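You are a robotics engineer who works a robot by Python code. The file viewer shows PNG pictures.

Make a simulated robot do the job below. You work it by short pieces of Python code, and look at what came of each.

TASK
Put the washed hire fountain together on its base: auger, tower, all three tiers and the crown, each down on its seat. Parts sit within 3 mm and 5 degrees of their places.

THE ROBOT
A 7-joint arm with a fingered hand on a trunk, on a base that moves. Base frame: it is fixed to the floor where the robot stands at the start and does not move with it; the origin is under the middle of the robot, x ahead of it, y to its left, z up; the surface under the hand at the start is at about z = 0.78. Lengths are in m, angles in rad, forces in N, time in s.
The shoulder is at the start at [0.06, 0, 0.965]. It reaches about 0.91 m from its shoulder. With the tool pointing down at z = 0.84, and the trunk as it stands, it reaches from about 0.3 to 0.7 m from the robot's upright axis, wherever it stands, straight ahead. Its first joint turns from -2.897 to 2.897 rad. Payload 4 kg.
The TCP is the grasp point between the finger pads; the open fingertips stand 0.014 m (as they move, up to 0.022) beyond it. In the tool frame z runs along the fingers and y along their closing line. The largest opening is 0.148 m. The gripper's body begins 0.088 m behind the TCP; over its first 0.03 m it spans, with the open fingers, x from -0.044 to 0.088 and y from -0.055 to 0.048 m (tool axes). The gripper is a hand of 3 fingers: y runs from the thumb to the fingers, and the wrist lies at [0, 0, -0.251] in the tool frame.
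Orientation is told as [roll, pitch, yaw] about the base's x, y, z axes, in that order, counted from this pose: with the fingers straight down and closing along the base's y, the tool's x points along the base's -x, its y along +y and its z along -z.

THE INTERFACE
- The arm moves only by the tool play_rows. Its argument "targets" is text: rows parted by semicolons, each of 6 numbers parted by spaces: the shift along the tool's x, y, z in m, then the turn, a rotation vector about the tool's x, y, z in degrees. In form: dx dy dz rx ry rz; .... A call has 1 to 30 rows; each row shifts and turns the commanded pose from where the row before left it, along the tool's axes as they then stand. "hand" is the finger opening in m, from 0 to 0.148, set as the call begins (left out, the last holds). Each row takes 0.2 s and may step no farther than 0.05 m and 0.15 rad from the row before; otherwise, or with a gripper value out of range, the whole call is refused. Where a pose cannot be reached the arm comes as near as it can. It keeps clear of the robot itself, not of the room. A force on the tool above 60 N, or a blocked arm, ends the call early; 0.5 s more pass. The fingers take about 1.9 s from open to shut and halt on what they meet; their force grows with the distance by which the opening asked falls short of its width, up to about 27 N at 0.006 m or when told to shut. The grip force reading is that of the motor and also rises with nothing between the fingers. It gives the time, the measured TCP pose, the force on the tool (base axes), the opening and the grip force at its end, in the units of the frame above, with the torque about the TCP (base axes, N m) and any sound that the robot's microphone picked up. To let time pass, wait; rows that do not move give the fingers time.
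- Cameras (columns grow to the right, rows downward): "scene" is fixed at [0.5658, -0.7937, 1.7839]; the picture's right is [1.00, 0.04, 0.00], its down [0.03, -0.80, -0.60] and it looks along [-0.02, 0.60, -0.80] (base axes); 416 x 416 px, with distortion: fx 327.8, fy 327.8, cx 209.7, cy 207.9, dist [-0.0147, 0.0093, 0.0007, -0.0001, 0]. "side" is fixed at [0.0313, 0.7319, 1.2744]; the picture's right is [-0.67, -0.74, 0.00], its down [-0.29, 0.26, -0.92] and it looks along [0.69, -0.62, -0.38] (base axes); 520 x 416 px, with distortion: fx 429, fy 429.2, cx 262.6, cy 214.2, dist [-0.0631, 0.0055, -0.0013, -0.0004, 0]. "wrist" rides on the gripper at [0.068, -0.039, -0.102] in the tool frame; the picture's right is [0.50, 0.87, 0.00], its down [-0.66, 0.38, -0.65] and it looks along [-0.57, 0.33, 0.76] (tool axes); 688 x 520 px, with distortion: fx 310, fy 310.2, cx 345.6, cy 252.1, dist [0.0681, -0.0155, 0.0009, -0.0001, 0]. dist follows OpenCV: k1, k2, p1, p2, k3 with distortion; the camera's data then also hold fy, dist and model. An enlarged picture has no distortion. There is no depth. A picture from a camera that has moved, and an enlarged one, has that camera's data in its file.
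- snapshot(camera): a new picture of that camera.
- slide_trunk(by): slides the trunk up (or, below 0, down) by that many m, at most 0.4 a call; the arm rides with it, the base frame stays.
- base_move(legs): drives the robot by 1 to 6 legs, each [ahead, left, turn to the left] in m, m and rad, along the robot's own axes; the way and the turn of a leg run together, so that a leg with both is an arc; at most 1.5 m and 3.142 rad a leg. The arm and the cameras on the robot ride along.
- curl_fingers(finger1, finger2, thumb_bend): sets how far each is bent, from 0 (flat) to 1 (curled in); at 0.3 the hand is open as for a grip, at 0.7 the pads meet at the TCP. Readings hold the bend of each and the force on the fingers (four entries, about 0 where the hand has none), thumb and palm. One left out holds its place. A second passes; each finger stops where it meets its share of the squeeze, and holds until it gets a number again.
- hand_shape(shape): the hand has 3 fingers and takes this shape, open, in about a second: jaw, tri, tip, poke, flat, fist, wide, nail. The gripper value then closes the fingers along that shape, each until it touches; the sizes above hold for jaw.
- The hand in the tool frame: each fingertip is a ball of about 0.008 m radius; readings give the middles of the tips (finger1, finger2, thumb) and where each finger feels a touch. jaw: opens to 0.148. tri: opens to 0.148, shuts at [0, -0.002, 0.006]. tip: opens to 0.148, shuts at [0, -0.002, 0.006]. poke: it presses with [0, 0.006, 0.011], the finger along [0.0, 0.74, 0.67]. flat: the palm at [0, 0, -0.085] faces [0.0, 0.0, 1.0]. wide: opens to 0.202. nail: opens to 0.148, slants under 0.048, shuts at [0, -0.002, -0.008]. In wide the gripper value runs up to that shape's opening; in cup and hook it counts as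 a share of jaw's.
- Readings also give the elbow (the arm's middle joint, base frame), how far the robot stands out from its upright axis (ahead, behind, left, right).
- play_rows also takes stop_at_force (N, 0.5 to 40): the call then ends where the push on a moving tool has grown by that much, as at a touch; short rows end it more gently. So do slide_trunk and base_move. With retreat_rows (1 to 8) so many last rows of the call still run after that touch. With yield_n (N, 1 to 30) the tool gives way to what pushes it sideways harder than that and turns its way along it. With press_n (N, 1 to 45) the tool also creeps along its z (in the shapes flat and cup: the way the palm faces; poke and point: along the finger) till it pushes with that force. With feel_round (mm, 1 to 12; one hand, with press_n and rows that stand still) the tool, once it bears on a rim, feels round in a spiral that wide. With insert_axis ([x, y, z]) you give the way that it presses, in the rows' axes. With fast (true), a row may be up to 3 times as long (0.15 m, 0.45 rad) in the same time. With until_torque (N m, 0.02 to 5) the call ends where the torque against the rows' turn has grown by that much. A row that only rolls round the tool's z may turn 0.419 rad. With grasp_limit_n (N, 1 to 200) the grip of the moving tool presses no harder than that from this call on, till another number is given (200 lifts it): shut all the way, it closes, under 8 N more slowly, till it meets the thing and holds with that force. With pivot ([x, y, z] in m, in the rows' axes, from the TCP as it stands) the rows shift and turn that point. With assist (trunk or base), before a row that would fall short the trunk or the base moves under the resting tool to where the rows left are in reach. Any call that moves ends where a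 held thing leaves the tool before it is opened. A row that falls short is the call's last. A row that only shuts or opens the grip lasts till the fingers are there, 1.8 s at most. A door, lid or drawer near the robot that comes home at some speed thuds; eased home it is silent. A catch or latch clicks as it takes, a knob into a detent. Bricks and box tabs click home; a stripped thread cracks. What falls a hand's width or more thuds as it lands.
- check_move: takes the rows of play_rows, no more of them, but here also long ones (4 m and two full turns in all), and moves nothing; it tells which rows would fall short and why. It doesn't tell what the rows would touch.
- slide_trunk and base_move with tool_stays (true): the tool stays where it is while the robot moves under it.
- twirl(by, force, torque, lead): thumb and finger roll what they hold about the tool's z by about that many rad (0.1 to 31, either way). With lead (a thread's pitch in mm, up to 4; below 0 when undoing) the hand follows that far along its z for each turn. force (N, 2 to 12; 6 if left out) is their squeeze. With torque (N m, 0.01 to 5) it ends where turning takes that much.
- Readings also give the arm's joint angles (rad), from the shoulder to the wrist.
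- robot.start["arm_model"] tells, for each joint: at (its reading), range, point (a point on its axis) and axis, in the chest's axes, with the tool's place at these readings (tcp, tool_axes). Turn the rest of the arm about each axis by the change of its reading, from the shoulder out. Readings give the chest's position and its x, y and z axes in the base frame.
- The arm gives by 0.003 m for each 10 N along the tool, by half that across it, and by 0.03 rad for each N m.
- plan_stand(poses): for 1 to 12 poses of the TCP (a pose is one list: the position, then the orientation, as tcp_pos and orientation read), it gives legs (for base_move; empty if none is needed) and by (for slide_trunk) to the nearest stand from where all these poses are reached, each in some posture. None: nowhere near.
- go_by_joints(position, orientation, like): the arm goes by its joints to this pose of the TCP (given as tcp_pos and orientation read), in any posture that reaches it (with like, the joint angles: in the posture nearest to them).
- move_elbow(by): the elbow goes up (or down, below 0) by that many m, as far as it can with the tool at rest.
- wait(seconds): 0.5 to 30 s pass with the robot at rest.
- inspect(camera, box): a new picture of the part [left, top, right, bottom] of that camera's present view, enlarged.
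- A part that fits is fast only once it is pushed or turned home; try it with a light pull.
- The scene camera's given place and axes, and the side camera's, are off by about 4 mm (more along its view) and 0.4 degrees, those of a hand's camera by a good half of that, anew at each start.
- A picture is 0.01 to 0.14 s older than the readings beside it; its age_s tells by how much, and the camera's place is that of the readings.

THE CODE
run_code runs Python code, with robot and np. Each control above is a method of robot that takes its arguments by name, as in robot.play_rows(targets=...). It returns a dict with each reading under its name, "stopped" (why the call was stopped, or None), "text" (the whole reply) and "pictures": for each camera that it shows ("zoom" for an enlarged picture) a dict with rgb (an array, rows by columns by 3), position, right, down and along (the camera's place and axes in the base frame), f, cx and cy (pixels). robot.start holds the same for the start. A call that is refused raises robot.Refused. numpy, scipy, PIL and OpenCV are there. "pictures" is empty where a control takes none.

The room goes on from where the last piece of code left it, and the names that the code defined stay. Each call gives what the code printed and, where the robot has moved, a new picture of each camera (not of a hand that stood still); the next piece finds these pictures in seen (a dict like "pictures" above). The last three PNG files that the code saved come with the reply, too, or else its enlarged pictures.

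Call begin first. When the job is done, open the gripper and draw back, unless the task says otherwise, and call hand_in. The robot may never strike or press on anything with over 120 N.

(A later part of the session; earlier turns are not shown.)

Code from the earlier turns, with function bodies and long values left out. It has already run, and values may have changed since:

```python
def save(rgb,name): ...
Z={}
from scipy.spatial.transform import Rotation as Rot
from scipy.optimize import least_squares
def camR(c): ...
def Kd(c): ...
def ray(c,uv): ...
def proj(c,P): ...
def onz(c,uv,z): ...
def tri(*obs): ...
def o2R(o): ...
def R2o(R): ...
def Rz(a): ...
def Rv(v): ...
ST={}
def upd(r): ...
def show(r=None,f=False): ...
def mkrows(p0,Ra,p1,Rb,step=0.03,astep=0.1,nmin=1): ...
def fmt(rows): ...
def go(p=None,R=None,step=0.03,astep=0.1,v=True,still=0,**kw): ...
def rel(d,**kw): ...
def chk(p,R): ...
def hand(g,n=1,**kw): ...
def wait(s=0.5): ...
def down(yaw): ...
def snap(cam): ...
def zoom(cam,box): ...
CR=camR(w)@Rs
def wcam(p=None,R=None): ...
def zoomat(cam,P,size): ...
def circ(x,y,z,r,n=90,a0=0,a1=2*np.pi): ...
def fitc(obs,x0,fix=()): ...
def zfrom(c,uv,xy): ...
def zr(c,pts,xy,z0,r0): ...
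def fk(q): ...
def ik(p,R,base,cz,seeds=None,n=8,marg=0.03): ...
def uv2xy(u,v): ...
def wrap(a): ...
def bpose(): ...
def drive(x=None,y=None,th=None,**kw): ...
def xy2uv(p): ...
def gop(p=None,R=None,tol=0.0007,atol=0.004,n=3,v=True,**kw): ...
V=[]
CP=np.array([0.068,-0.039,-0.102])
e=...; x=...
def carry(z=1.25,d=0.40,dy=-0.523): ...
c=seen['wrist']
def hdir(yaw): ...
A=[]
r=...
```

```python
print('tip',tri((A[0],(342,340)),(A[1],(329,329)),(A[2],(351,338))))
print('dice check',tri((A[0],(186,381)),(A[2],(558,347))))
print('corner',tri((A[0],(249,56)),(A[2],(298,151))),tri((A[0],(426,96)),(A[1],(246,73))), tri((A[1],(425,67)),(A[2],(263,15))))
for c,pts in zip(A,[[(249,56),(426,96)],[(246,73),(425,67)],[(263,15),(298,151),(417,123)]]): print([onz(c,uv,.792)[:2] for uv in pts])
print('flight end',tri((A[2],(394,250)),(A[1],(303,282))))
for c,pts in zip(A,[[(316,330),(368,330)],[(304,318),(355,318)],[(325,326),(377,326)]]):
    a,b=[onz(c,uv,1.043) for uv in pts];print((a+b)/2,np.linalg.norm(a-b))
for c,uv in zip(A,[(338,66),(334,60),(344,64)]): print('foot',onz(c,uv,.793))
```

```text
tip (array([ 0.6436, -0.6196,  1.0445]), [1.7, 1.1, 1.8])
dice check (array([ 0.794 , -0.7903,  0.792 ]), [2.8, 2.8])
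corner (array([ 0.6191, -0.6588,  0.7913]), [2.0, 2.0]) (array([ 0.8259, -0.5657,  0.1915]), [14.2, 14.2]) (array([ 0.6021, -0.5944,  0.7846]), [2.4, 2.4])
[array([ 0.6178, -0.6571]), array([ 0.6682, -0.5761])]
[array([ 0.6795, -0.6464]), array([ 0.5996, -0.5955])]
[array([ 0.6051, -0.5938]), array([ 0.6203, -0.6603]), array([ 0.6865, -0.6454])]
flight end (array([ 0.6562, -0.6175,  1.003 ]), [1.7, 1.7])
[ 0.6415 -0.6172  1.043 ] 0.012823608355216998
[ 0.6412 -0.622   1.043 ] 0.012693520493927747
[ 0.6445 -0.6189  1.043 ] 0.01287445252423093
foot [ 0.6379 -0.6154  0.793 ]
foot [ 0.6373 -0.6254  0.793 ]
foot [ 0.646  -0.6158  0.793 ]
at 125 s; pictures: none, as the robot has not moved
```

```python
CR=Rot.from_matrix(CR).as_matrix()
CR=Rot.from_matrix(np.array([camR(c)@c['tR'] for c in V+A+[Z[k] for k in('cr1','cr2','tw1','tw2','tw3')]])).mean().as_matrix()
MOUNT=np.zeros(6)
def toolpose(c):
    R1=c['tR'];R2=Rot.from_matrix(camR(c).T@CR).as_matrix()
    R=Rot.from_matrix(np.array([R1,R2])).mean().as_matrix()
    return (c['tp']+np.array(c['position'])-R@CP)/2,R
def cal(c,m=None,d=np.zeros(6)):
    m=MOUNT if m is None else m
    if 'T' not in c:c['T']=toolpose(c)
    p,R=c['T'];p=p+d[:3];R=Rv(d[3:])@R
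    o={k:v for k,v in c.items()};M=CR@Rv(m[3:]).T@R.T
    o.update(position=p+R@(CP+m[:3]),right=M[0],down=M[1],along=M[2]);return o
def cres(c,x,pts):
    # radial miss (px) of picture points from a level circle
    out=[]
    for p in pts:
        q=onz(c,p,x[2]);d=q[:2]-x[:2];n=np.linalg.norm(d);out.append((n-x[3])*c['f']/np.linalg.norm(q-c['position']))
    return out
PT=[[(V[0],(380.5,266)),(V[1],(353.5,291)),(V[2],(365,247))],
[(V[0],(291.5,86)),(V[1],(520.5,181)),(V[2],(182,287))],
[(V[0],(571,277)),(V[1],(369,438)),(V[2],(421,48.5))],
[(V[0],(278.5,391)),(V[1],(173,209)),(V[2],(492,356))],
[(A[0],(342,340)),(A[1],(329,329)),(A[2],(351,338))],
[(A[0],(186,381)),(A[2],(558,347))],
[(A[0],(249,56)),(A[2],(298,151))],[(A[1],(246,73)),(A[2],(417,123))],[(A[1],(425,67)),(A[2],(263,15))],
[(A[0],(12,229)),(A[2],(359,396))],[(A[0],(88,306)),(A[2],(444,382))],[(A[0],(86,430)),(A[2],(555,445))]]
CI=[([.6,.416,.812,.028],[(Z['cr1'],[(154,280),(610,280),(383,69),(383,493),(220,135),(545,135)]),(Z['cr2'],[(128,298),(576,298),(352,96),(352,505)])]),
([.6,.416,.8,.007],[(Z['cr1'],[(329,262),(435,262),(382,212),(382,313)]),(Z['cr2'],[(301,280),(404,280),(352,231),(352,328)])]),
([.761,.149,1.0,.0147],[(Z['tw2'],[(264,422),(424,427),(345,357),(343,492)]),(Z['tw3'],[(247,424),(409,431),(329,360),(328,495)])])]
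def bundle(PT,CI,m0=None,sm=(0.0025,0.0045)):
    pics=[]
    for g in PT:
        for c,_ in g:
            if not any(c is k for k in pics):pics.append(c)
    for _,g in CI:
        for c,_ in g:
            if not any(c is k for k in pics):pics.append(c)
    ix=lambda c:[i for i,k in enumerate(pics) if k is c][0]
    n=len(pics);x0=np.r_[np.zeros(6+6*n),np.concatenate([tri(*g)[0] for g in PT]+[np.array(c[0],float) for c in CI])]
    def f(x):
        cs=[cal(c,x[:6],x[6+6*i:12+6*i]) for i,c in enumerate(pics)]
        r=[x[:3]/sm[0],x[3:6]/sm[1],(x[6:6+6*n].reshape(n,6)/np.array([.0006]*3+[.0012]*3)).ravel()];k=6+6*n
        for g in PT:
            for c,uv in g:r.append((proj(cs[ix(c)],x[k:k+3])[0]-uv)/1.2)
            k+=3
        for _,g in CI:
            for c,pts in g:r.append(np.array(cres(cs[ix(c)],x[k:k+4],pts))/1.2)
            k+=4
        return np.concatenate(r)
    s=least_squares(f,x0,x_scale=1e-3,loss='soft_l1');C=np.linalg.inv(s.jac.T@s.jac)
    k=6+6*n;P=s.x[k:k+3*len(PT)].reshape(-1,3);Cc=s.x[k+3*len(PT):].reshape(-1,4)
    print('mount',s.x[:6],'sd',np.sqrt(np.diag(C))[:6],'rms',np.sqrt(np.mean(s.fun**2)))
    return s.x[:6],P,Cc
MOUNT,P,Cc=bundle(PT,CI);print(P);print(Cc)
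```

```text
mount [-0.0003 -0.0003 -0.      0.0059 -0.0023  0.    ] sd [0.0021 0.0013 0.0025 0.0025 0.0036 0.0044] rms 0.3346966148585934
[[ 0.824   0.35    0.8835]
 [ 0.8018  0.3787  0.8815]
 [ 0.86    0.3548  0.8814]
 [ 0.8102  0.3165  0.8815]
 [ 0.6434 -0.6205  1.0447]
 [ 0.7944 -0.7948  0.7871]
 [ 0.6177 -0.6615  0.7878]
 [ 0.684  -0.6467  0.7846]
 [ 0.6019 -0.5946  0.7839]
 [ 0.6564 -0.8459  0.7775]
 [ 0.7191 -0.8303  0.7806]
 [ 0.8183 -0.9006  0.7725]]
[[0.6002 0.4156 0.8097 0.0292]
 [0.6002 0.4156 0.7988 0.0071]
 [0.761  0.1477 1.0003 0.0147]]
at 125 s; pictures: none, as the robot has not moved
```

```python
def pose_est():
    c=snap('wrist');return toolpose(c)
def gof(p,R,tol=0.0009,n=2,v=True,**kw):
    # go, then trim with the mean of the two pose readings
    p=np.array(p,float);r=go(p,R,v=False,still=3,**kw)
    for i in range(n):
        if r['stopped']:break
        pe,Re=pose_est();e=np.linalg.norm(pe-p);ea=np.linalg.norm(Rot.from_matrix(Re.T@R).as_rotvec())
        if (e<tol and ea<0.004) or e>0.02:break
        ST['p'],ST['R']=pe,Re
        r=go(p,R,v=False,still=3,**kw)
    if v:show(r)
    return r
go([0.6434,-0.6205,1.09],down(-0.87))
r=upd(robot.hand_shape(shape='tri'));hand(0.04,n=3)
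r=gof([0.6434,-0.6205,1.07],down(-0.87))
r=gof([0.6434,-0.6205,1.032],down(-0.87),step=0.008);show(r,True)
Z['g1']=zoom('wrist',[250,110,450,300]);Z['g2']=zoom('side',[415,85,490,200])
```

```text
t 128.5 p [0.6455, -0.6202, 1.0885] o [0.002, -0.005, -0.871] F [-0.5, 0.2, -0.4] M [0.0, 0.04, 0.01] gap 0.1479 gf 0.2 stop None
  err 0.0026 0.0055
t 134.9 p [0.6443, -0.6211, 1.0693] o [-0.007, 0.004, -0.871] F [-0.15, 0.13, 0.09] M [0.0, 0.0, 0.02] gap 0.0387 gf 0.0 stop None
t 138.4 p [0.6455, -0.6206, 1.0324] o [0.001, -0.003, -0.871] F [-0.3, 0.2, 0.13] M [-0.01, -0.01, -0.01] gap 0.0387 gf 0.0 stop None
t 138.4 p [0.6455, -0.6206, 1.0324] o [0.001, -0.003, -0.871] F [-0.3, 0.2, 0.13] M [-0.01, -0.01, -0.01] gap 0.0387 gf 0.0 stop None
  tips [[0.0239, 0.0141, 0.0054], [-0.0238, 0.0135, 0.0065], [-0.0002, -0.0275, 0.0056]] ff [0.0, 0.0, 0.1, 0.1, 0.1, 0.0] bend [0.59, 0.59, 0.6] 
  q [-0.108, 0.511, 0.009, 1.6, -0.005, 1.026, -0.929] elbow [0.356, -0.5524, 1.4197] base [0.1062, -0.4896, -0.342] trunk [-0.579, 0.011]
at 138 s; pictures: scene, wrist, side, 119_zoom.png, 120_zoom.png
```

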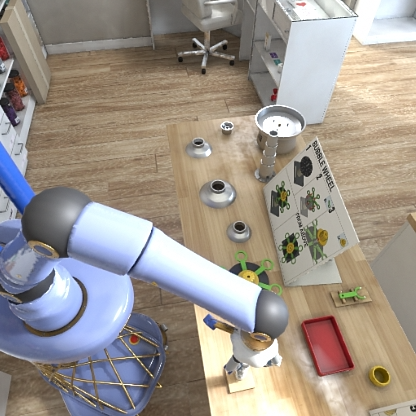

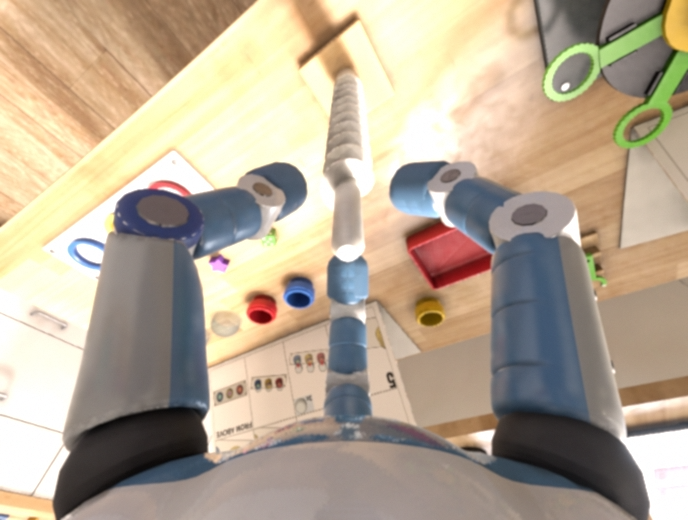

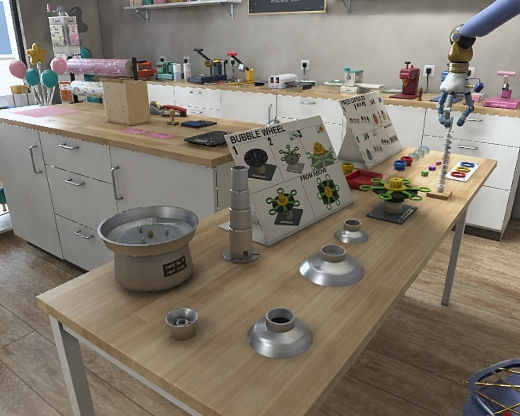

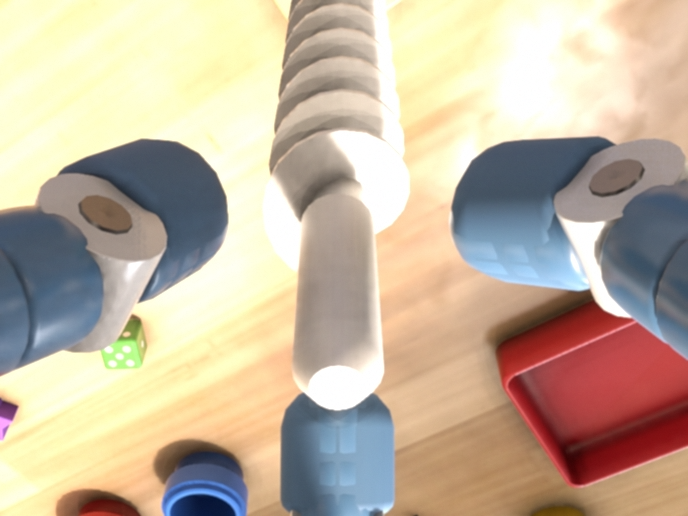

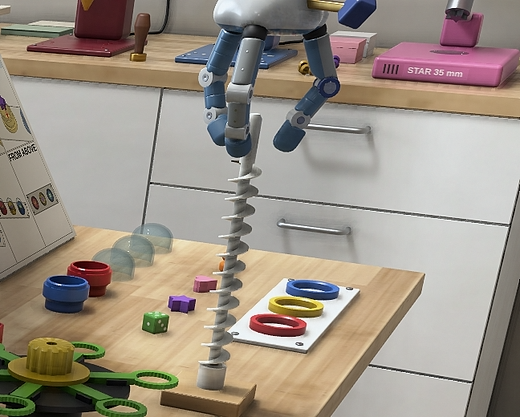

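```python
c=cal(Z['g1']);t=onz(c,(338,387),1.046);print(t,c['T'][0],c['T'][1].T@(t-c['T'][0]))
r=hand(0.0,n=2,grasp_limit_n=18);show(r,True);print(r['text'])
r=wait(0.5);show(r,True)
Z['g3']=zoom('wrist',[250,110,450,300])
```

```text
[ 0.6435 -0.6204  1.046 ] [ 0.6449 -0.6209  1.0328] [ 0.0013 -0.0007 -0.0132]
t 140.4 p [0.6455, -0.6206, 1.0323] o [0.001, -0.003, -0.871] F [-0.11, 0.15, 0.08] M [0.0, 0.0, 0.01] gap 0.0073 gf 18.0 stop None
  tips [[0.0113, 0.0066, 0.0056], [-0.0091, 0.0047, 0.0045], [-0.0001, -0.0087, 0.0049]] ff [17.1, 16.4, 0.0, 0.0, 15.9, 0.1] bend [0.68, 0.69, 0.69] 
  q [-0.108, 0.511, 0.009, 1.6, -0.005, 1.026, -0.929] elbow [0.356, -0.5524, 1.4197] base [0.1062, -0.4896, -0.342] trunk [-0.579, 0.011]
clock: 140.4
tcp_pos: [0.6455, -0.6206, 1.0323]
orientation: [0.001, -0.003, -0.871]
force: [-0.7, 0.8, 0.7]
mean force: [-0.11, 0.15, 0.08]
moment: [0.0, 0.0, 0.01]
finger_gap: 0.0073
gripper_force: 18.0
shape: tri
bend: [0.68, 0.69, 0.69]
finger forces: [17.1, 16.4, 0.0, 0.0, 15.9, 0.1]
fingertips: [[0.0113, 0.0066, 0.0056], [-0.0091, 0.0047, 0.0045], [-0.0001, -0.0087, 0.0049]]
touch: [[0.0073, 0.0049, 0.0056], [-0.0048, 0.0044, 0.0055], [0.0018, -0.004, 0.005]]
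joint angles: [-0.108, 0.511, 0.009, 1.6, -0.005, 1.026, -0.929]
elbow: [0.356, -0.5524, 1.4197]
joints allow a turn about the tool's z of: [4.712, -2.793]
trunk travel left (down, up): [-0.579, 0.011]
robot x, y, heading: [0.1062, -0.4896, -0.342]
stands out: [0.606, 0.329, 0.328, 0.296]
chest position: [0.1083, -0.4871, 1.1436]
chest axes: [[0.9406, -0.3395, -0.0001], [0.3395, 0.9406, -0.0001], [0.0001, 0.0, 1.0]]
t 140.9 p [0.6455, -0.6206, 1.0323] o [0.001, -0.003, -0.871] F [0.2, -0.05, -0.41] M [0.01, 0.04, 0.02] gap 0.0073 gf 17.8 stop None
  tips [[0.0113, 0.0066, 0.0056], [-0.0091, 0.0047, 0.0045], [-0.0001, -0.0087, 0.0049]] ff [17.0, 16.4, 0.1, 0.0, 15.9, 0.1] bend [0.68, 0.69, 0.69] 
  q [-0.108, 0.513, 0.009, 1.6, -0.005, 1.026, -0.929] elbow [0.356, -0.5524, 1.4197] base [0.1062, -0.4896, -0.342] trunk [-0.579, 0.011]
at 141 s; pictures: scene, wrist, side, 124_zoom.png
```

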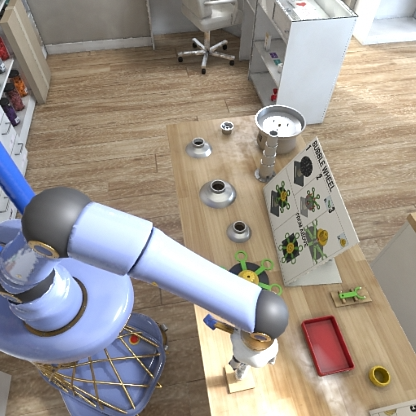

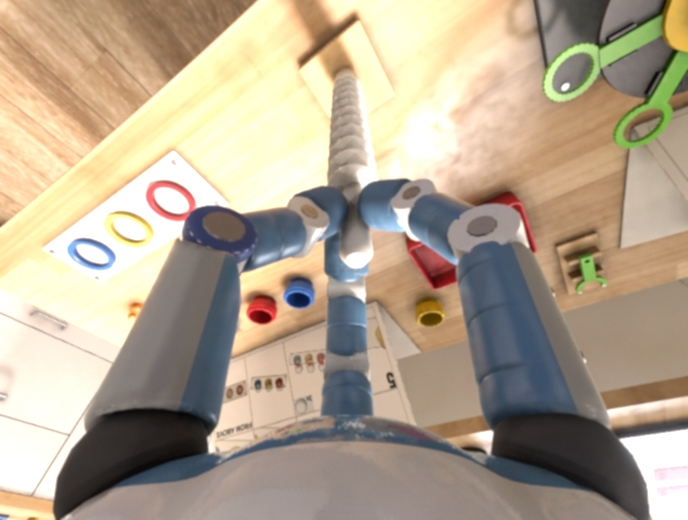

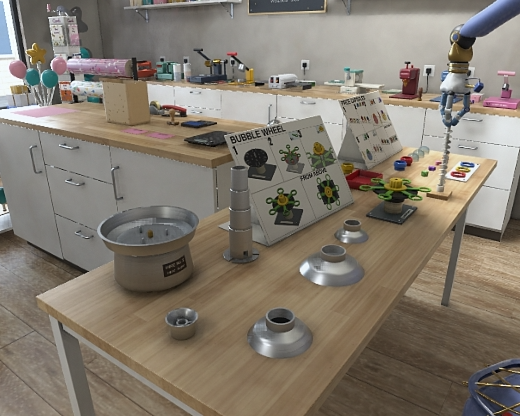

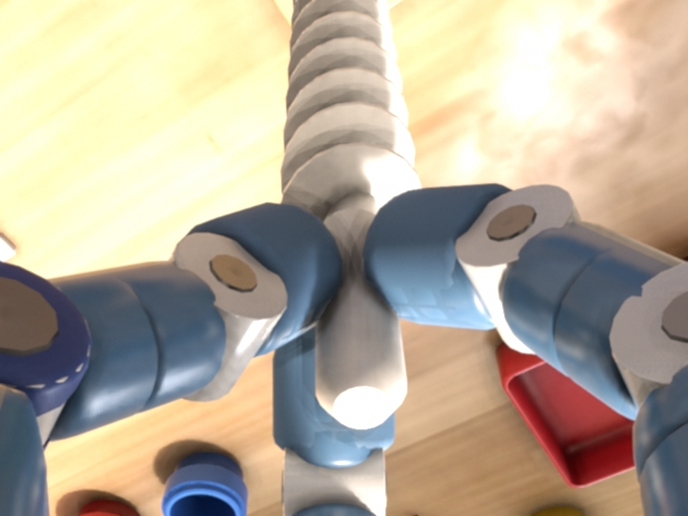

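```python
r=rel([0,0,0.012],step=0.003,stop_at_force=8,still=2);show(r,True)
Z['l1']=zoom('side',[420,160,465,205])
if not r['stopped']:
    r=rel([0,0,0.04],step=0.006,stop_at_force=8,still=3);show(r,True)
Z['l2']=zoom('side',[420,160,465,205]);Z['l3']=zoom('scene',[215,350,270,405])
```

```text
t 142.3 p [0.6438, -0.6193, 1.0446] o [0.001, -0.003, -0.871] F [0.04, -0.28, -0.58] M [-0.01, -0.03, -0.01] gap 0.0074 gf 18.1 stop None
  err 0.0022 0.0
t 142.3 p [0.6438, -0.6193, 1.0446] o [0.001, -0.003, -0.871] F [0.04, -0.28, -0.58] M [-0.01, -0.03, -0.01] gap 0.0074 gf 18.1 stop None
  tips [[0.0115, 0.0064, 0.0053], [-0.0091, 0.0047, 0.0045], [-0.0001, -0.0087, 0.0049]] ff [17.8, 17.0, 0.0, 0.0, 15.5, 0.0] bend [0.68, 0.69, 0.69] 
  q [-0.106, 0.496, 0.01, 1.588, -0.005, 1.054, -0.929] elbow [0.3476, -0.5473, 1.4211] base [0.1062, -0.4896, -0.342] trunk [-0.579, 0.011]
t 144.7 p [0.6422, -0.6206, 1.0849] o [0.001, -0.003, -0.871] F [-0.12, -0.04, -0.38] M [-0.04, 0.02, -0.02] gap 0.0075 gf 17.5 stop None
  err 0.0021 0.0
t 144.7 p [0.6422, -0.6206, 1.0849] o [0.001, -0.003, -0.871] F [-0.12, -0.04, -0.38] M [-0.04, 0.02, -0.02] gap 0.0075 gf 17.5 stop None
  tips [[0.0121, 0.0066, 0.0064], [-0.01, 0.0057, 0.0048], [0.0005, -0.008, 0.0052]] ff [18.3, 17.5, 0.0, 0.1, 14.7, 0.0] bend [0.67, 0.69, 0.69] 
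  q [-0.103, 0.452, 0.012, 1.529, -0.005, 1.159, -0.929] elbow [0.3382, -0.5476, 1.4307] base [0.1062, -0.4896, -0.342] trunk [-0.579, 0.011]
at 145 s; pictures: scene, wrist, side, 127_zoom.png, 129_zoom.png, 130_zoom.png
```

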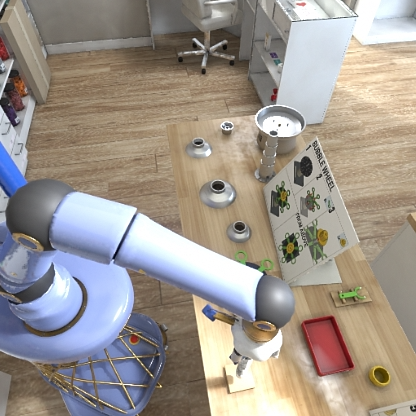

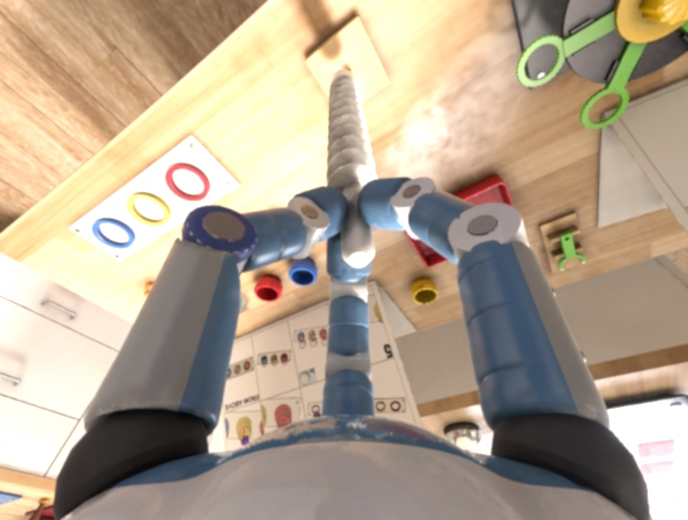

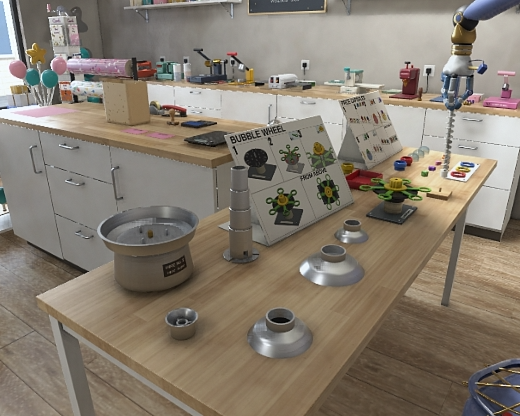

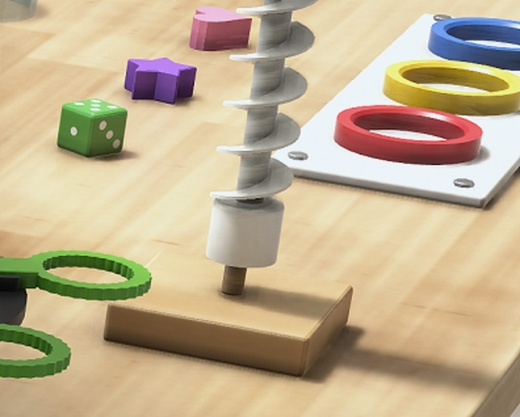

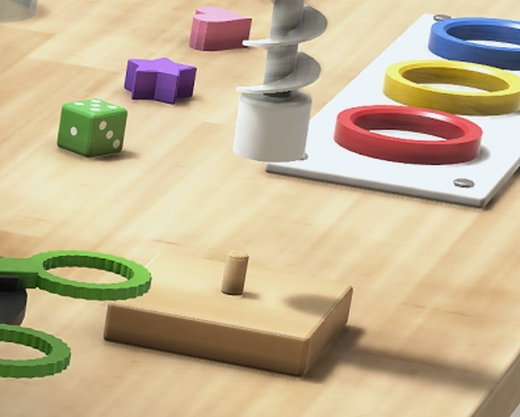

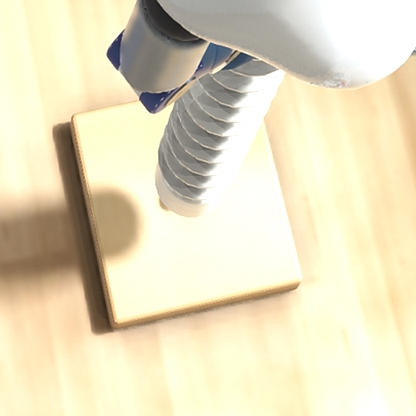

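```python
rel([0,0,0.08],step=0.015)
p,R=carry(1.25,0.40,-0.523);r=go(p,R,step=0.015);show(r,True)
r=drive(*uv2xy(-0.43,-0.45),-1.356);show(r,True)
if not r['stopped']: r=drive(-0.18,0.35);show(r,True)
if not r['stopped']: r=drive(-0.15,0.95)
if not r['stopped']: r=drive(0.57,1.0);show(r,True)
```

```text
t 146.3 p [0.6428, -0.6187, 1.1644] o [0.001, -0.004, -0.871] F [-0.2, -0.7, -0.6] M [0.01, 0.0, -0.01] gap 0.0075 gf 18.1 stop None
  err 0.0021 0.001
t 149.4 p [0.4838, -0.6248, 1.2495] o [-0.001, 0.0, -0.861] F [0.0, 0.3, 0.6] M [0.01, 0.0, 0.02] gap 0.0076 gf 17.7 stop None
t 149.4 p [0.4838, -0.6248, 1.2495] o [-0.001, 0.0, -0.861] F [0.0, 0.3, 0.6] M [0.01, 0.0, 0.02] gap 0.0076 gf 17.7 stop None
  tips [[0.0124, 0.008, 0.0047], [-0.01, 0.0057, 0.0048], [0.0005, -0.008, 0.0052]] ff [18.8, 18.1, 0.0, 0.1, 12.7, 0.1] bend [0.67, 0.69, 0.69] 
  q [-0.021, -0.065, -0.026, 1.689, -0.003, 1.517, -1.059] elbow [0.1769, -0.5147, 1.4815] base [0.1062, -0.4896, -0.342] trunk [-0.579, 0.011]
base [-0.0044, -0.073, -1.358] tcp [0.0756, -0.461, 1.2486] [-0.001, 0.0, -1.875] stop None
t 156.3 p [0.0756, -0.461, 1.2486] o [-0.001, 0.0, -1.875] F [0.0, 0.0, -1.0] M [0.0, -0.04, 0.01] gap 0.007 gf 18.0 stop None
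  tips [[0.011, 0.0068, 0.0048], [-0.01, 0.0057, 0.0048], [0.0005, -0.008, 0.0052]] ff [19.0, 18.5, 0.0, 0.0, 11.6, 0.1] bend [0.68, 0.69, 0.69] 
  q [-0.021, -0.063, -0.024, 1.689, -0.003, 1.517, -1.058] elbow [0.0097, -0.1445, 1.481] base [-0.0044, -0.073, -1.358] trunk [-0.579, 0.011]
base [-0.1773, 0.364, -1.355] tcp [-0.0979, -0.0302, 1.2502] [-0.001, -0.001, -1.873] stop None
t 159.8 p [-0.0979, -0.0302, 1.2502] o [-0.001, -0.001, -1.873] F [-1.1, -0.5, -0.3] M [0.0, -0.02, 0.02] gap 0.0063 gf 18.6 stop None
  tips [[0.011, 0.0068, 0.0048], [-0.01, 0.0057, 0.0048], [0.0, -0.0071, 0.0061]] ff [19.2, 18.6, 0.1, 0.1, 11.1, 0.0] bend [0.68, 0.69, 0.69] 
  q [-0.021, -0.063, -0.024, 1.689, -0.003, 1.517, -1.058] elbow [-0.1649, 0.2878, 1.4832] base [-0.1773, 0.364, -1.355] trunk [-0.579, 0.011]
base [-0.1497, 0.9201, -1.352] tcp [-0.0647, 0.5299, 1.2508] [0.0, 0.0, -1.867] stop None
base [0.5732, 1.006, -1.346] tcp [0.6596, 0.6152, 1.2513] [-0.002, -0.002, -1.863] stop None
t 169.4 p [0.6596, 0.6152, 1.2513] o [-0.002, -0.002, -1.863] F [-0.5, -0.1, -0.7] M [0.02, 0.03, 0.02] gap 0.0068 gf 18.3 stop None
  tips [[0.011, 0.0068, 0.0048], [-0.01, 0.0057, 0.0048], [0.0, -0.0071, 0.0061]] ff [19.5, 18.2, 0.0, 0.0, 11.1, 0.1] bend [0.68, 0.69, 0.69] 
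  q [-0.021, -0.063, -0.024, 1.689, -0.003, 1.517, -1.058] elbow [0.589, 0.9323, 1.4823] base [0.5732, 1.006, -1.346] trunk [-0.579, 0.011]
at 169 s; pictures: scene, wrist, side
```

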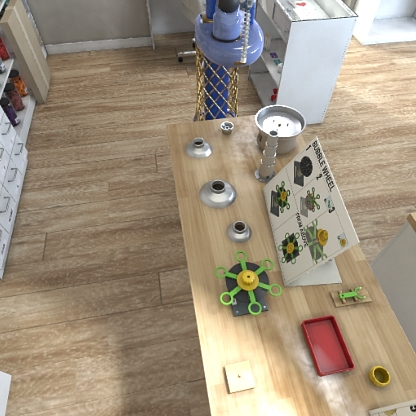

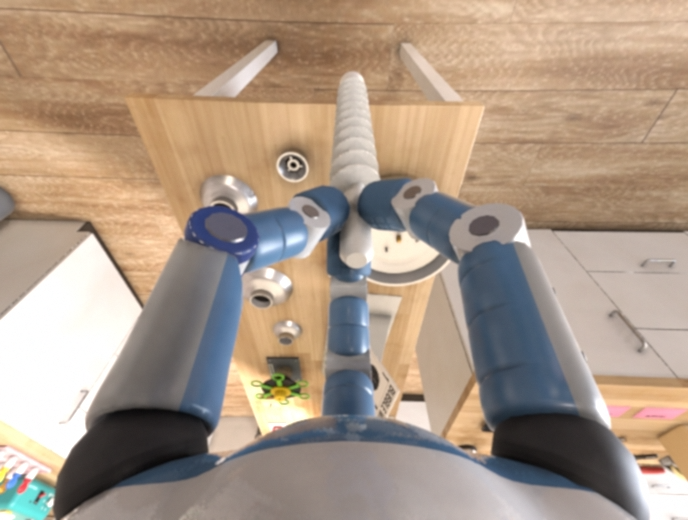

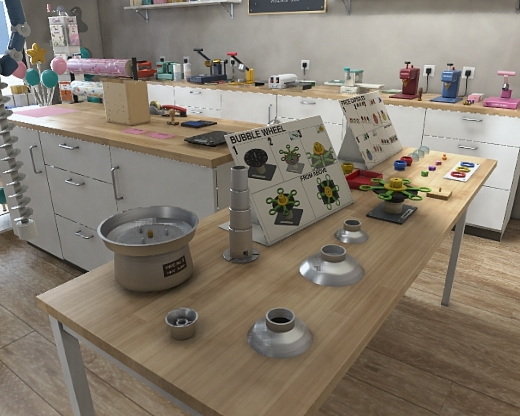

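```python
STAND=uv2xy(0.38,0.295)
r=drive(*STAND,-1.356)
FX=np.array([0.824,0.350])
YA=-2.538
go([0.76,0.40,1.22],down(-2.2),step=0.015)
r=gof([FX[0],FX[1],1.15],down(YA),step=0.012);show(r,True)
def looks(z=0.89,s=0.07,cams=('side','scene','wrist')):
    return [zoomat(c,[FX[0],FX[1],z],s*(1.3 if c=='wrist' else 1)) for c in cams]
L=looks()
```

```text
base [0.6197, 0.8231, -1.355] tcp [0.7017, 0.4316, 1.2496] [-0.002, 0.0, -1.868] stop None
t 173.8 p [0.7593, 0.401, 1.2211] o [-0.001, -0.002, -2.198] F [-1.1, -0.5, 0.3] M [0.02, -0.02, 0.02] gap 0.0068 gf 18.2 stop None
t 176.9 p [0.8238, 0.3506, 1.1502] o [-0.001, 0.002, -2.538] F [-0.47, -0.16, -0.28] M [-0.01, 0.01, 0.0] gap 0.0068 gf 17.9 stop None
t 176.9 p [0.8238, 0.3506, 1.1502] o [-0.001, 0.002, -2.538] F [-0.47, -0.16, -0.28] M [-0.01, 0.01, 0.0] gap 0.0068 gf 17.9 stop None
  tips [[0.011, 0.0068, 0.0048], [-0.01, 0.0057, 0.0048], [0.0003, -0.0081, 0.0047]] ff [19.5, 18.3, 0.0, 0.0, 10.3, 0.0] bend [0.68, 0.68, 0.69] 
  q [-0.178, 0.307, 0.052, 1.539, -0.014, 1.297, -0.155] elbow [0.6853, 0.6394, 1.4545] base [0.6197, 0.8231, -1.355] trunk [-0.579, 0.011]
at 177 s; pictures: scene, wrist, side, 143_zoom.png, 144_zoom.png, 145_zoom.png
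```

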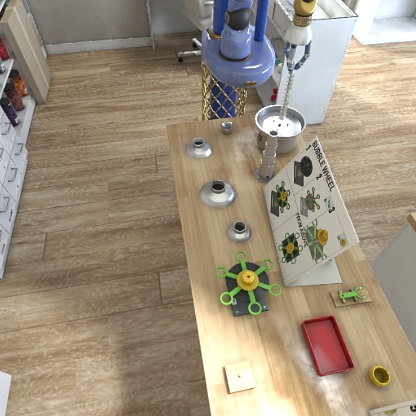

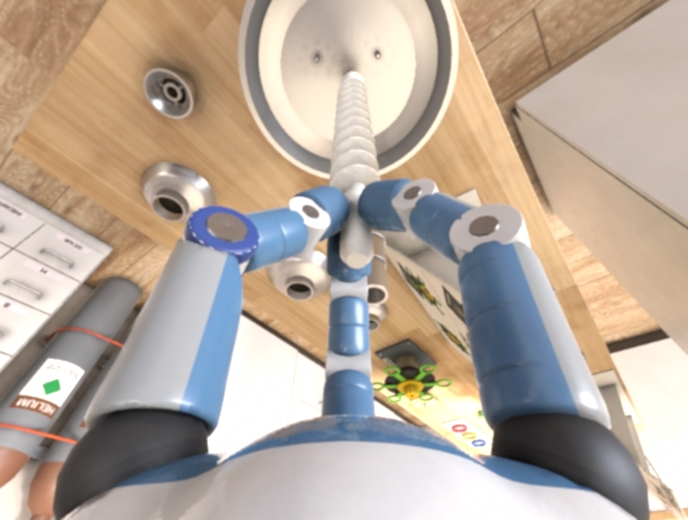

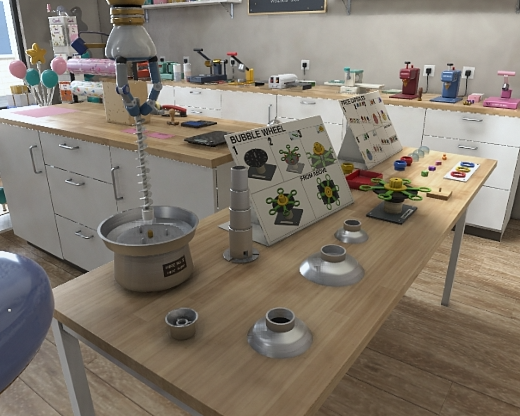

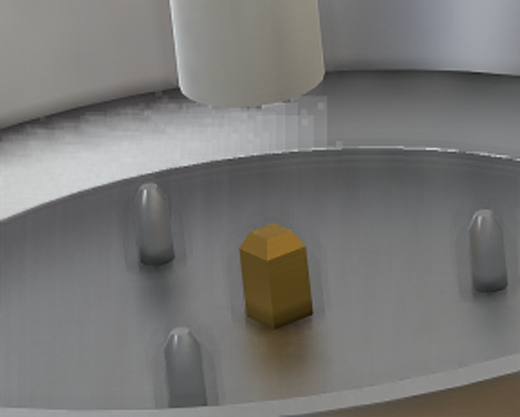

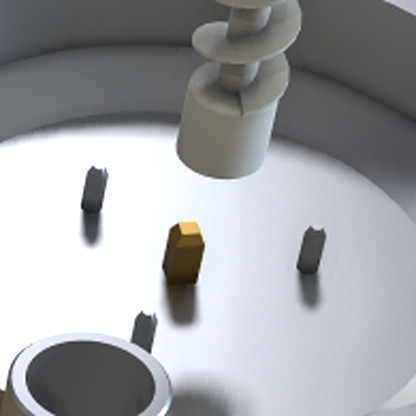

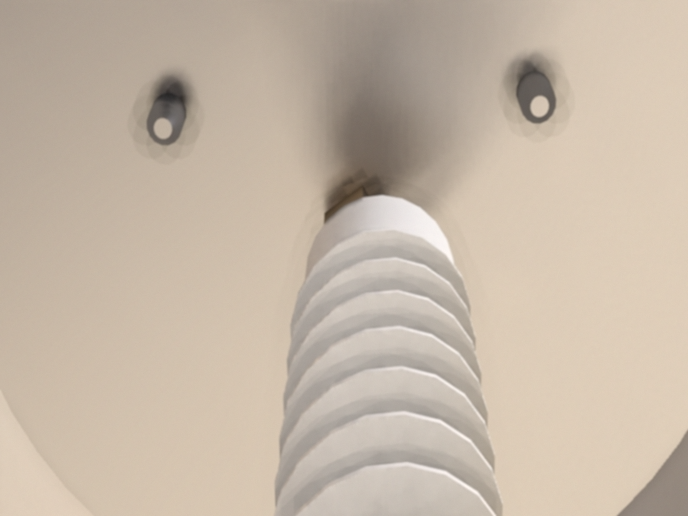

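```python
st,e=tri((L[0],(272,231)),(L[1],(189.5,228)));print('stub',st,e)
hb,e=tri((L[0],(251,78)),(L[1],(221.5,148)));print('hub',hb,e,hb-st)
x,e=fitc([(L[0],[(177,82),(325,74),(252,108),(205,103),(300,97)]),(L[1],[(176,145),(267,150),(222,179),(190,168),(255,169)])],[*hb,0.01]);print(x,e,x[:3]-st)
ST_FIX=st.copy()
d=st-hb;d[2]+=0.004
r=rel(d,step=0.004,still=4,stop_at_force=3)
L=looks()
```

```text
stub [0.82   0.3497 0.8858] [1.0, 1.0]
hub [0.8237 0.3487 0.913 ] [0.9, 0.9] [ 0.0037 -0.0009  0.0272]
[0.8237 0.3489 0.9133 0.0124] 3.53 [ 0.0037 -0.0008  0.0275]
t 179.4 p [0.8214, 0.352, 1.1257] o [-0.001, 0.002, -2.538] F [-0.02, 0.17, -0.36] M [0.0, 0.03, -0.02] gap 0.0068 gf 17.9 stop None
at 179 s; pictures: scene, wrist, side, 148_zoom.png, 149_zoom.png, 150_zoom.png
```

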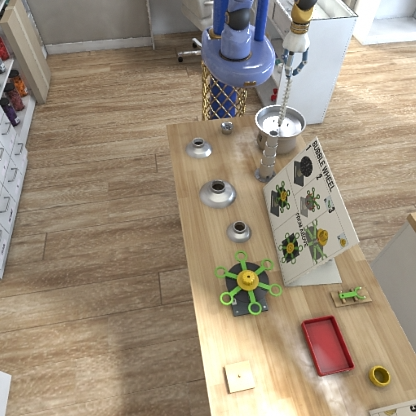

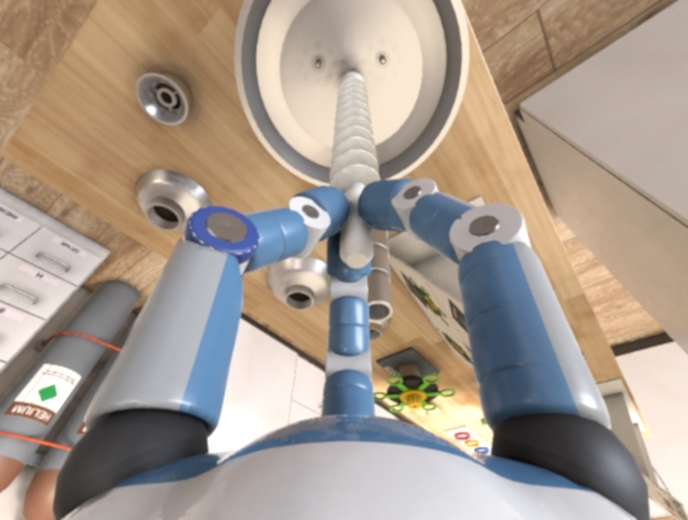

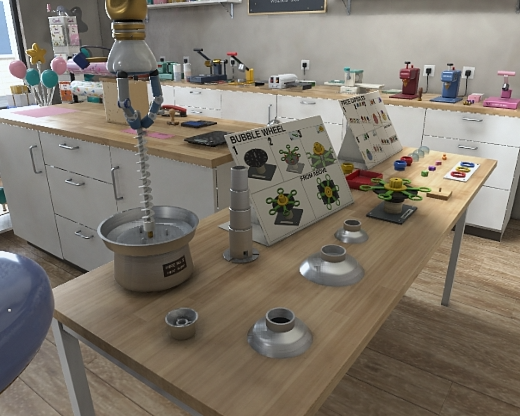

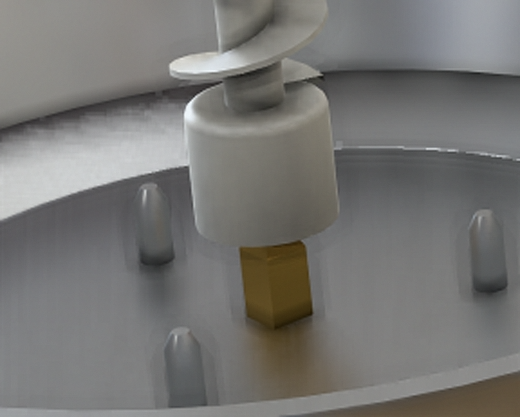

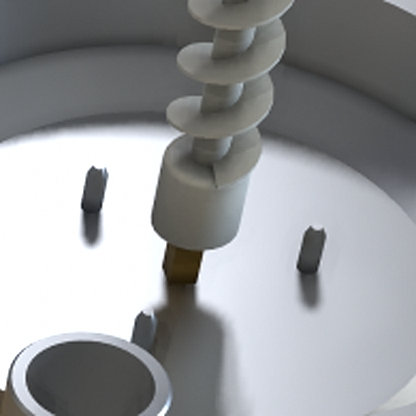

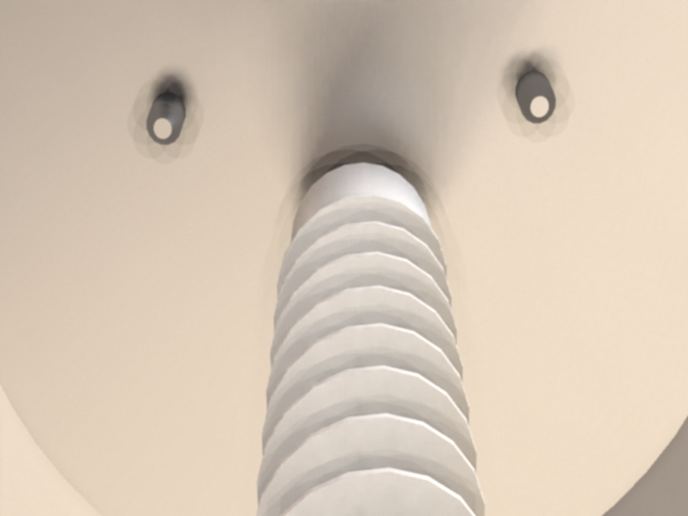

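```python
hb,e=tri((L[0],(267,217)),(L[1],(195,218)));print('hub',hb,e,hb-st)
d=st-hb;d[2]=0
r=rel(d,step=0.004,still=3)
r=rel([0,0,-0.018],step=0.0015,still=3,stop_at_force=2.5);show(r,True)
r=wait(0.5);show(r)
L=looks(cams=('side','scene'))
```

```text
hub [0.8209 0.3501 0.8885] [0.7, 0.7] [0.0009 0.0004 0.0027]
t 180.8 p [0.8206, 0.351, 1.1265] o [-0.001, 0.002, -2.538] F [-0.12, 0.0, -0.41] M [0.0, -0.02, 0.0] gap 0.0068 gf 18.1 stop None
t 184.2 p [0.8209, 0.3508, 1.1091] o [-0.001, 0.002, -2.538] F [0.13, -0.01, -0.47] M [-0.05, -0.01, 0.04] gap 0.0078 gf 18.2 stop None
t 184.2 p [0.8209, 0.3508, 1.1091] o [-0.001, 0.002, -2.538] F [0.13, -0.01, -0.47] M [-0.05, -0.01, 0.04] gap 0.0078 gf 18.2 stop None
  tips [[0.011, 0.0068, 0.0048], [-0.01, 0.0057, 0.0048], [0.0005, -0.0087, 0.0046]] ff [19.8, 18.2, 0.0, 0.0, 10.0, 0.0] bend [0.68, 0.69, 0.69] 
  q [-0.171, 0.328, 0.051, 1.642, -0.016, 1.173, -0.162] elbow [0.6882, 0.6328, 1.4517] base [0.6197, 0.8231, -1.355] trunk [-0.579, 0.011]
t 184.8 p [0.8209, 0.3508, 1.1091] o [-0.001, 0.002, -2.538] F [0.36, 0.16, -0.66] M [-0.03, -0.02, -0.01] gap 0.0078 gf 18.2 stop None
at 185 s; pictures: scene, wrist, side, 155_zoom.png, 156_zoom.png
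```

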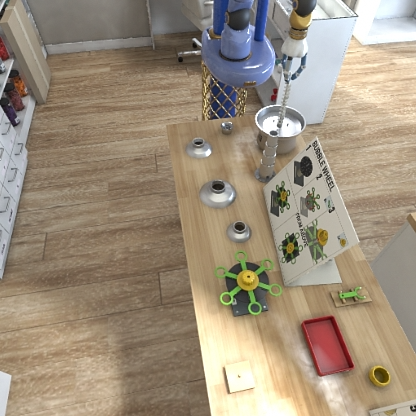

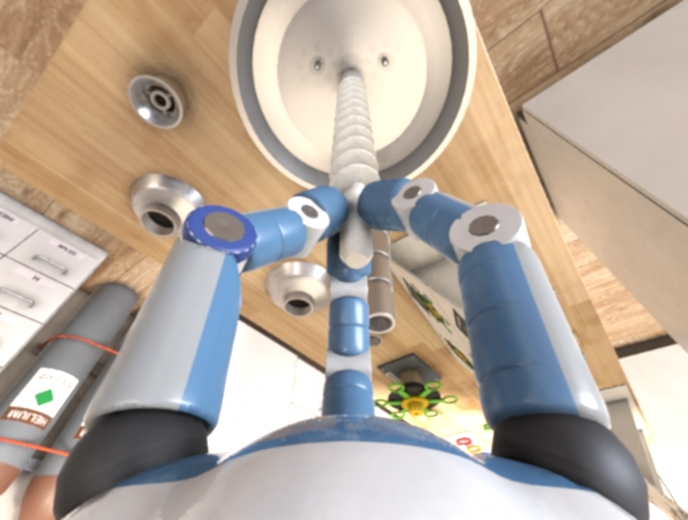

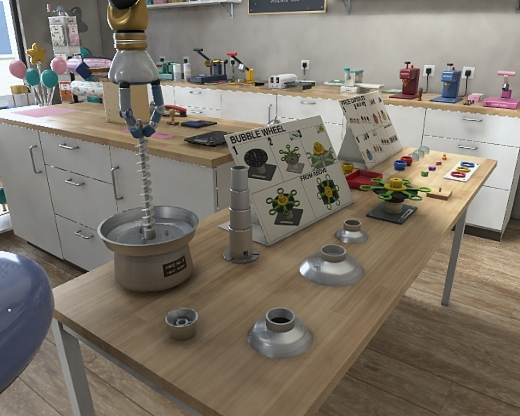

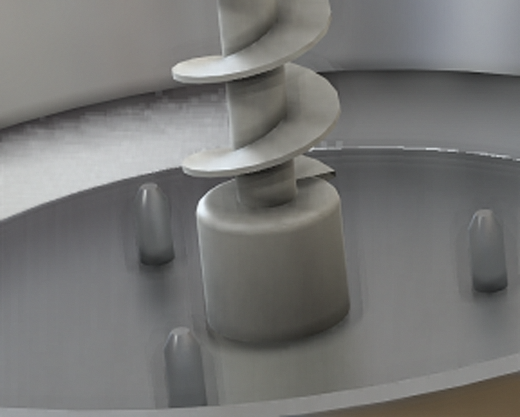

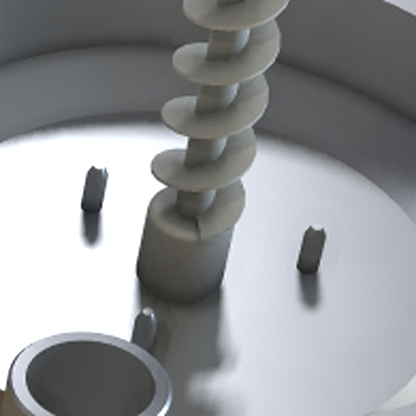

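```python
r=rel([0,0,-0.006],step=0.0007,still=3,stop_at_force=3);show(r,True)
r=wait(0.5);show(r)
L=looks(cams=('side','scene'))
```

```text
t 186.1 p [0.8207, 0.3509, 1.1071] o [-0.001, 0.002, -2.538] F [-0.6, 0.7, 1.4] M [0.02, -0.02, -0.03] gap 0.0079 gf 18.1 stop stopped in row 4: the force on the tool changed by as much as was asked; the commanded pose now lies on the row's line, as far along as the tool got
  err 0.004 0.0
t 186.1 p [0.8207, 0.3509, 1.1071] o [-0.001, 0.002, -2.538] F [-0.6, 0.7, 1.4] M [0.02, -0.02, -0.03] gap 0.0079 gf 18.1 stop stopped in row 4: the force on the tool changed by as much as was asked; the commanded pose now lies on the row's line, as far along as the tool got
  tips [[0.011, 0.0068, 0.0048], [-0.01, 0.0057, 0.0048], [0.0005, -0.0087, 0.0046]] ff [20.2, 18.5, 0.0, 0.0, 10.1, 0.1] bend [0.68, 0.69, 0.69] 
  q [-0.173, 0.33, 0.051, 1.642, -0.016, 1.171, -0.161] elbow [0.6868, 0.6315, 1.4519] base [0.6197, 0.8231, -1.355] trunk [-0.579, 0.011]
t 186.6 p [0.8207, 0.3509, 1.1071] o [-0.001, 0.002, -2.538] F [0.05, 0.05, 1.02] M [-0.01, -0.01, 0.01] gap 0.0079 gf 18.0 stop None
at 187 s; pictures: scene, wrist, side, 160_zoom.png, 161_zoom.png
```

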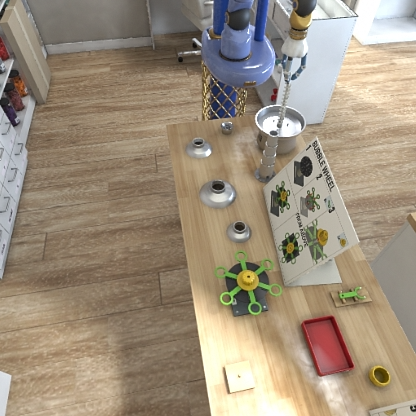

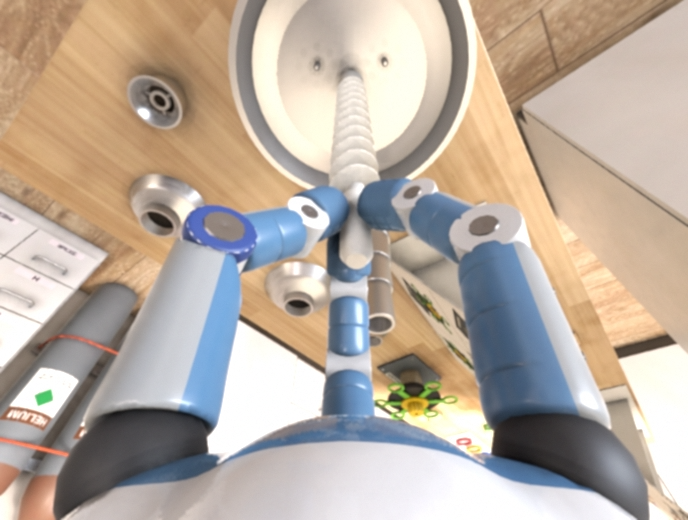

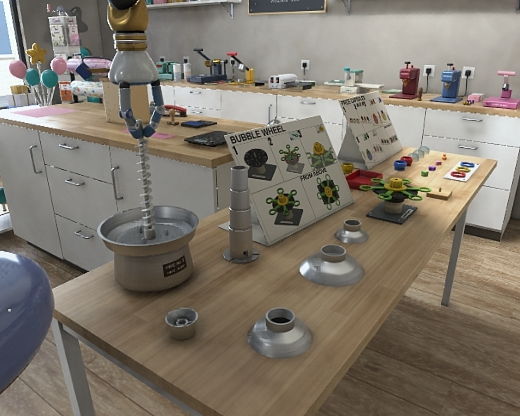

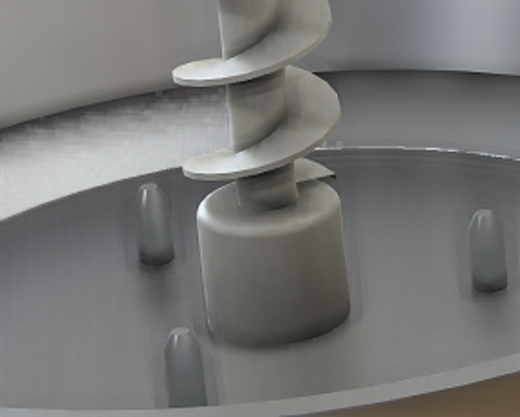

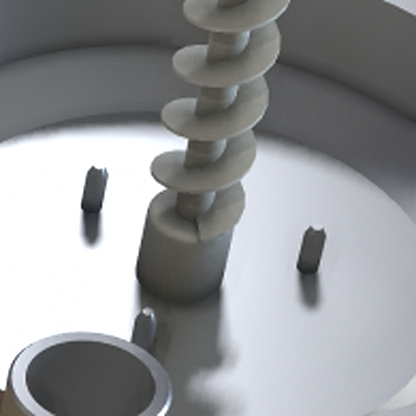

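```python
r=hand(0.02,n=3);show(r,True)
r=hand(0.05,n=3);r=wait(1.0);show(r,True)
Z['r1']=zoom('wrist',[250,30,450,300])
r=rel([0,0,0.06],step=0.01,still=3)
Z['r2']=zoom('wrist',[250,30,450,300])
Z['r3']=zoom('side',[100,110,200,250])
```

```text
t 188.2 p [0.8207, 0.3508, 1.1067] o [-0.001, 0.002, -2.538] F [0.18, -0.13, 0.63] M [0.02, 0.03, -0.02] gap 0.02 gf 0.0 stop None
  tips [[0.0164, 0.0092, 0.0056], [-0.0154, 0.0084, 0.0057], [0.0002, -0.0165, 0.0064]] ff [0.0, 0.1, 0.0, 0.0, 0.0, 0.0] bend [0.65, 0.65, 0.65] 
  q [-0.173, 0.33, 0.051, 1.642, -0.016, 1.169, -0.161] elbow [0.6887, 0.6294, 1.4471] base [0.6197, 0.8231, -1.355] trunk [-0.579, 0.011]
t 190.4 p [0.8207, 0.3508, 1.1067] o [-0.001, 0.002, -2.538] F [0.1, 0.15, -0.17] M [0.01, 0.01, 0.03] gap 0.0494 gf 0.1 stop None
  tips [[0.0275, 0.0165, 0.0058], [-0.0271, 0.0157, 0.0058], [0.0004, -0.0332, 0.0062]] ff [0.0, 0.0, 0.0, 0.1, 0.0, 0.0] bend [0.57, 0.57, 0.57] 
  q [-0.173, 0.33, 0.051, 1.642, -0.016, 1.169, -0.161] elbow [0.6887, 0.6294, 1.4471] base [0.6197, 0.8231, -1.355] trunk [-0.579, 0.011]
t 192.3 p [0.8202, 0.3513, 1.1677] o [-0.001, 0.002, -2.538] F [0.13, 0.38, 0.37] M [0.01, 0.01, -0.01] gap 0.0494 gf 0.1 stop None
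at 192 s; pictures: scene, wrist, side, 166_zoom.png, 168_zoom.png, 169_zoom.png
```

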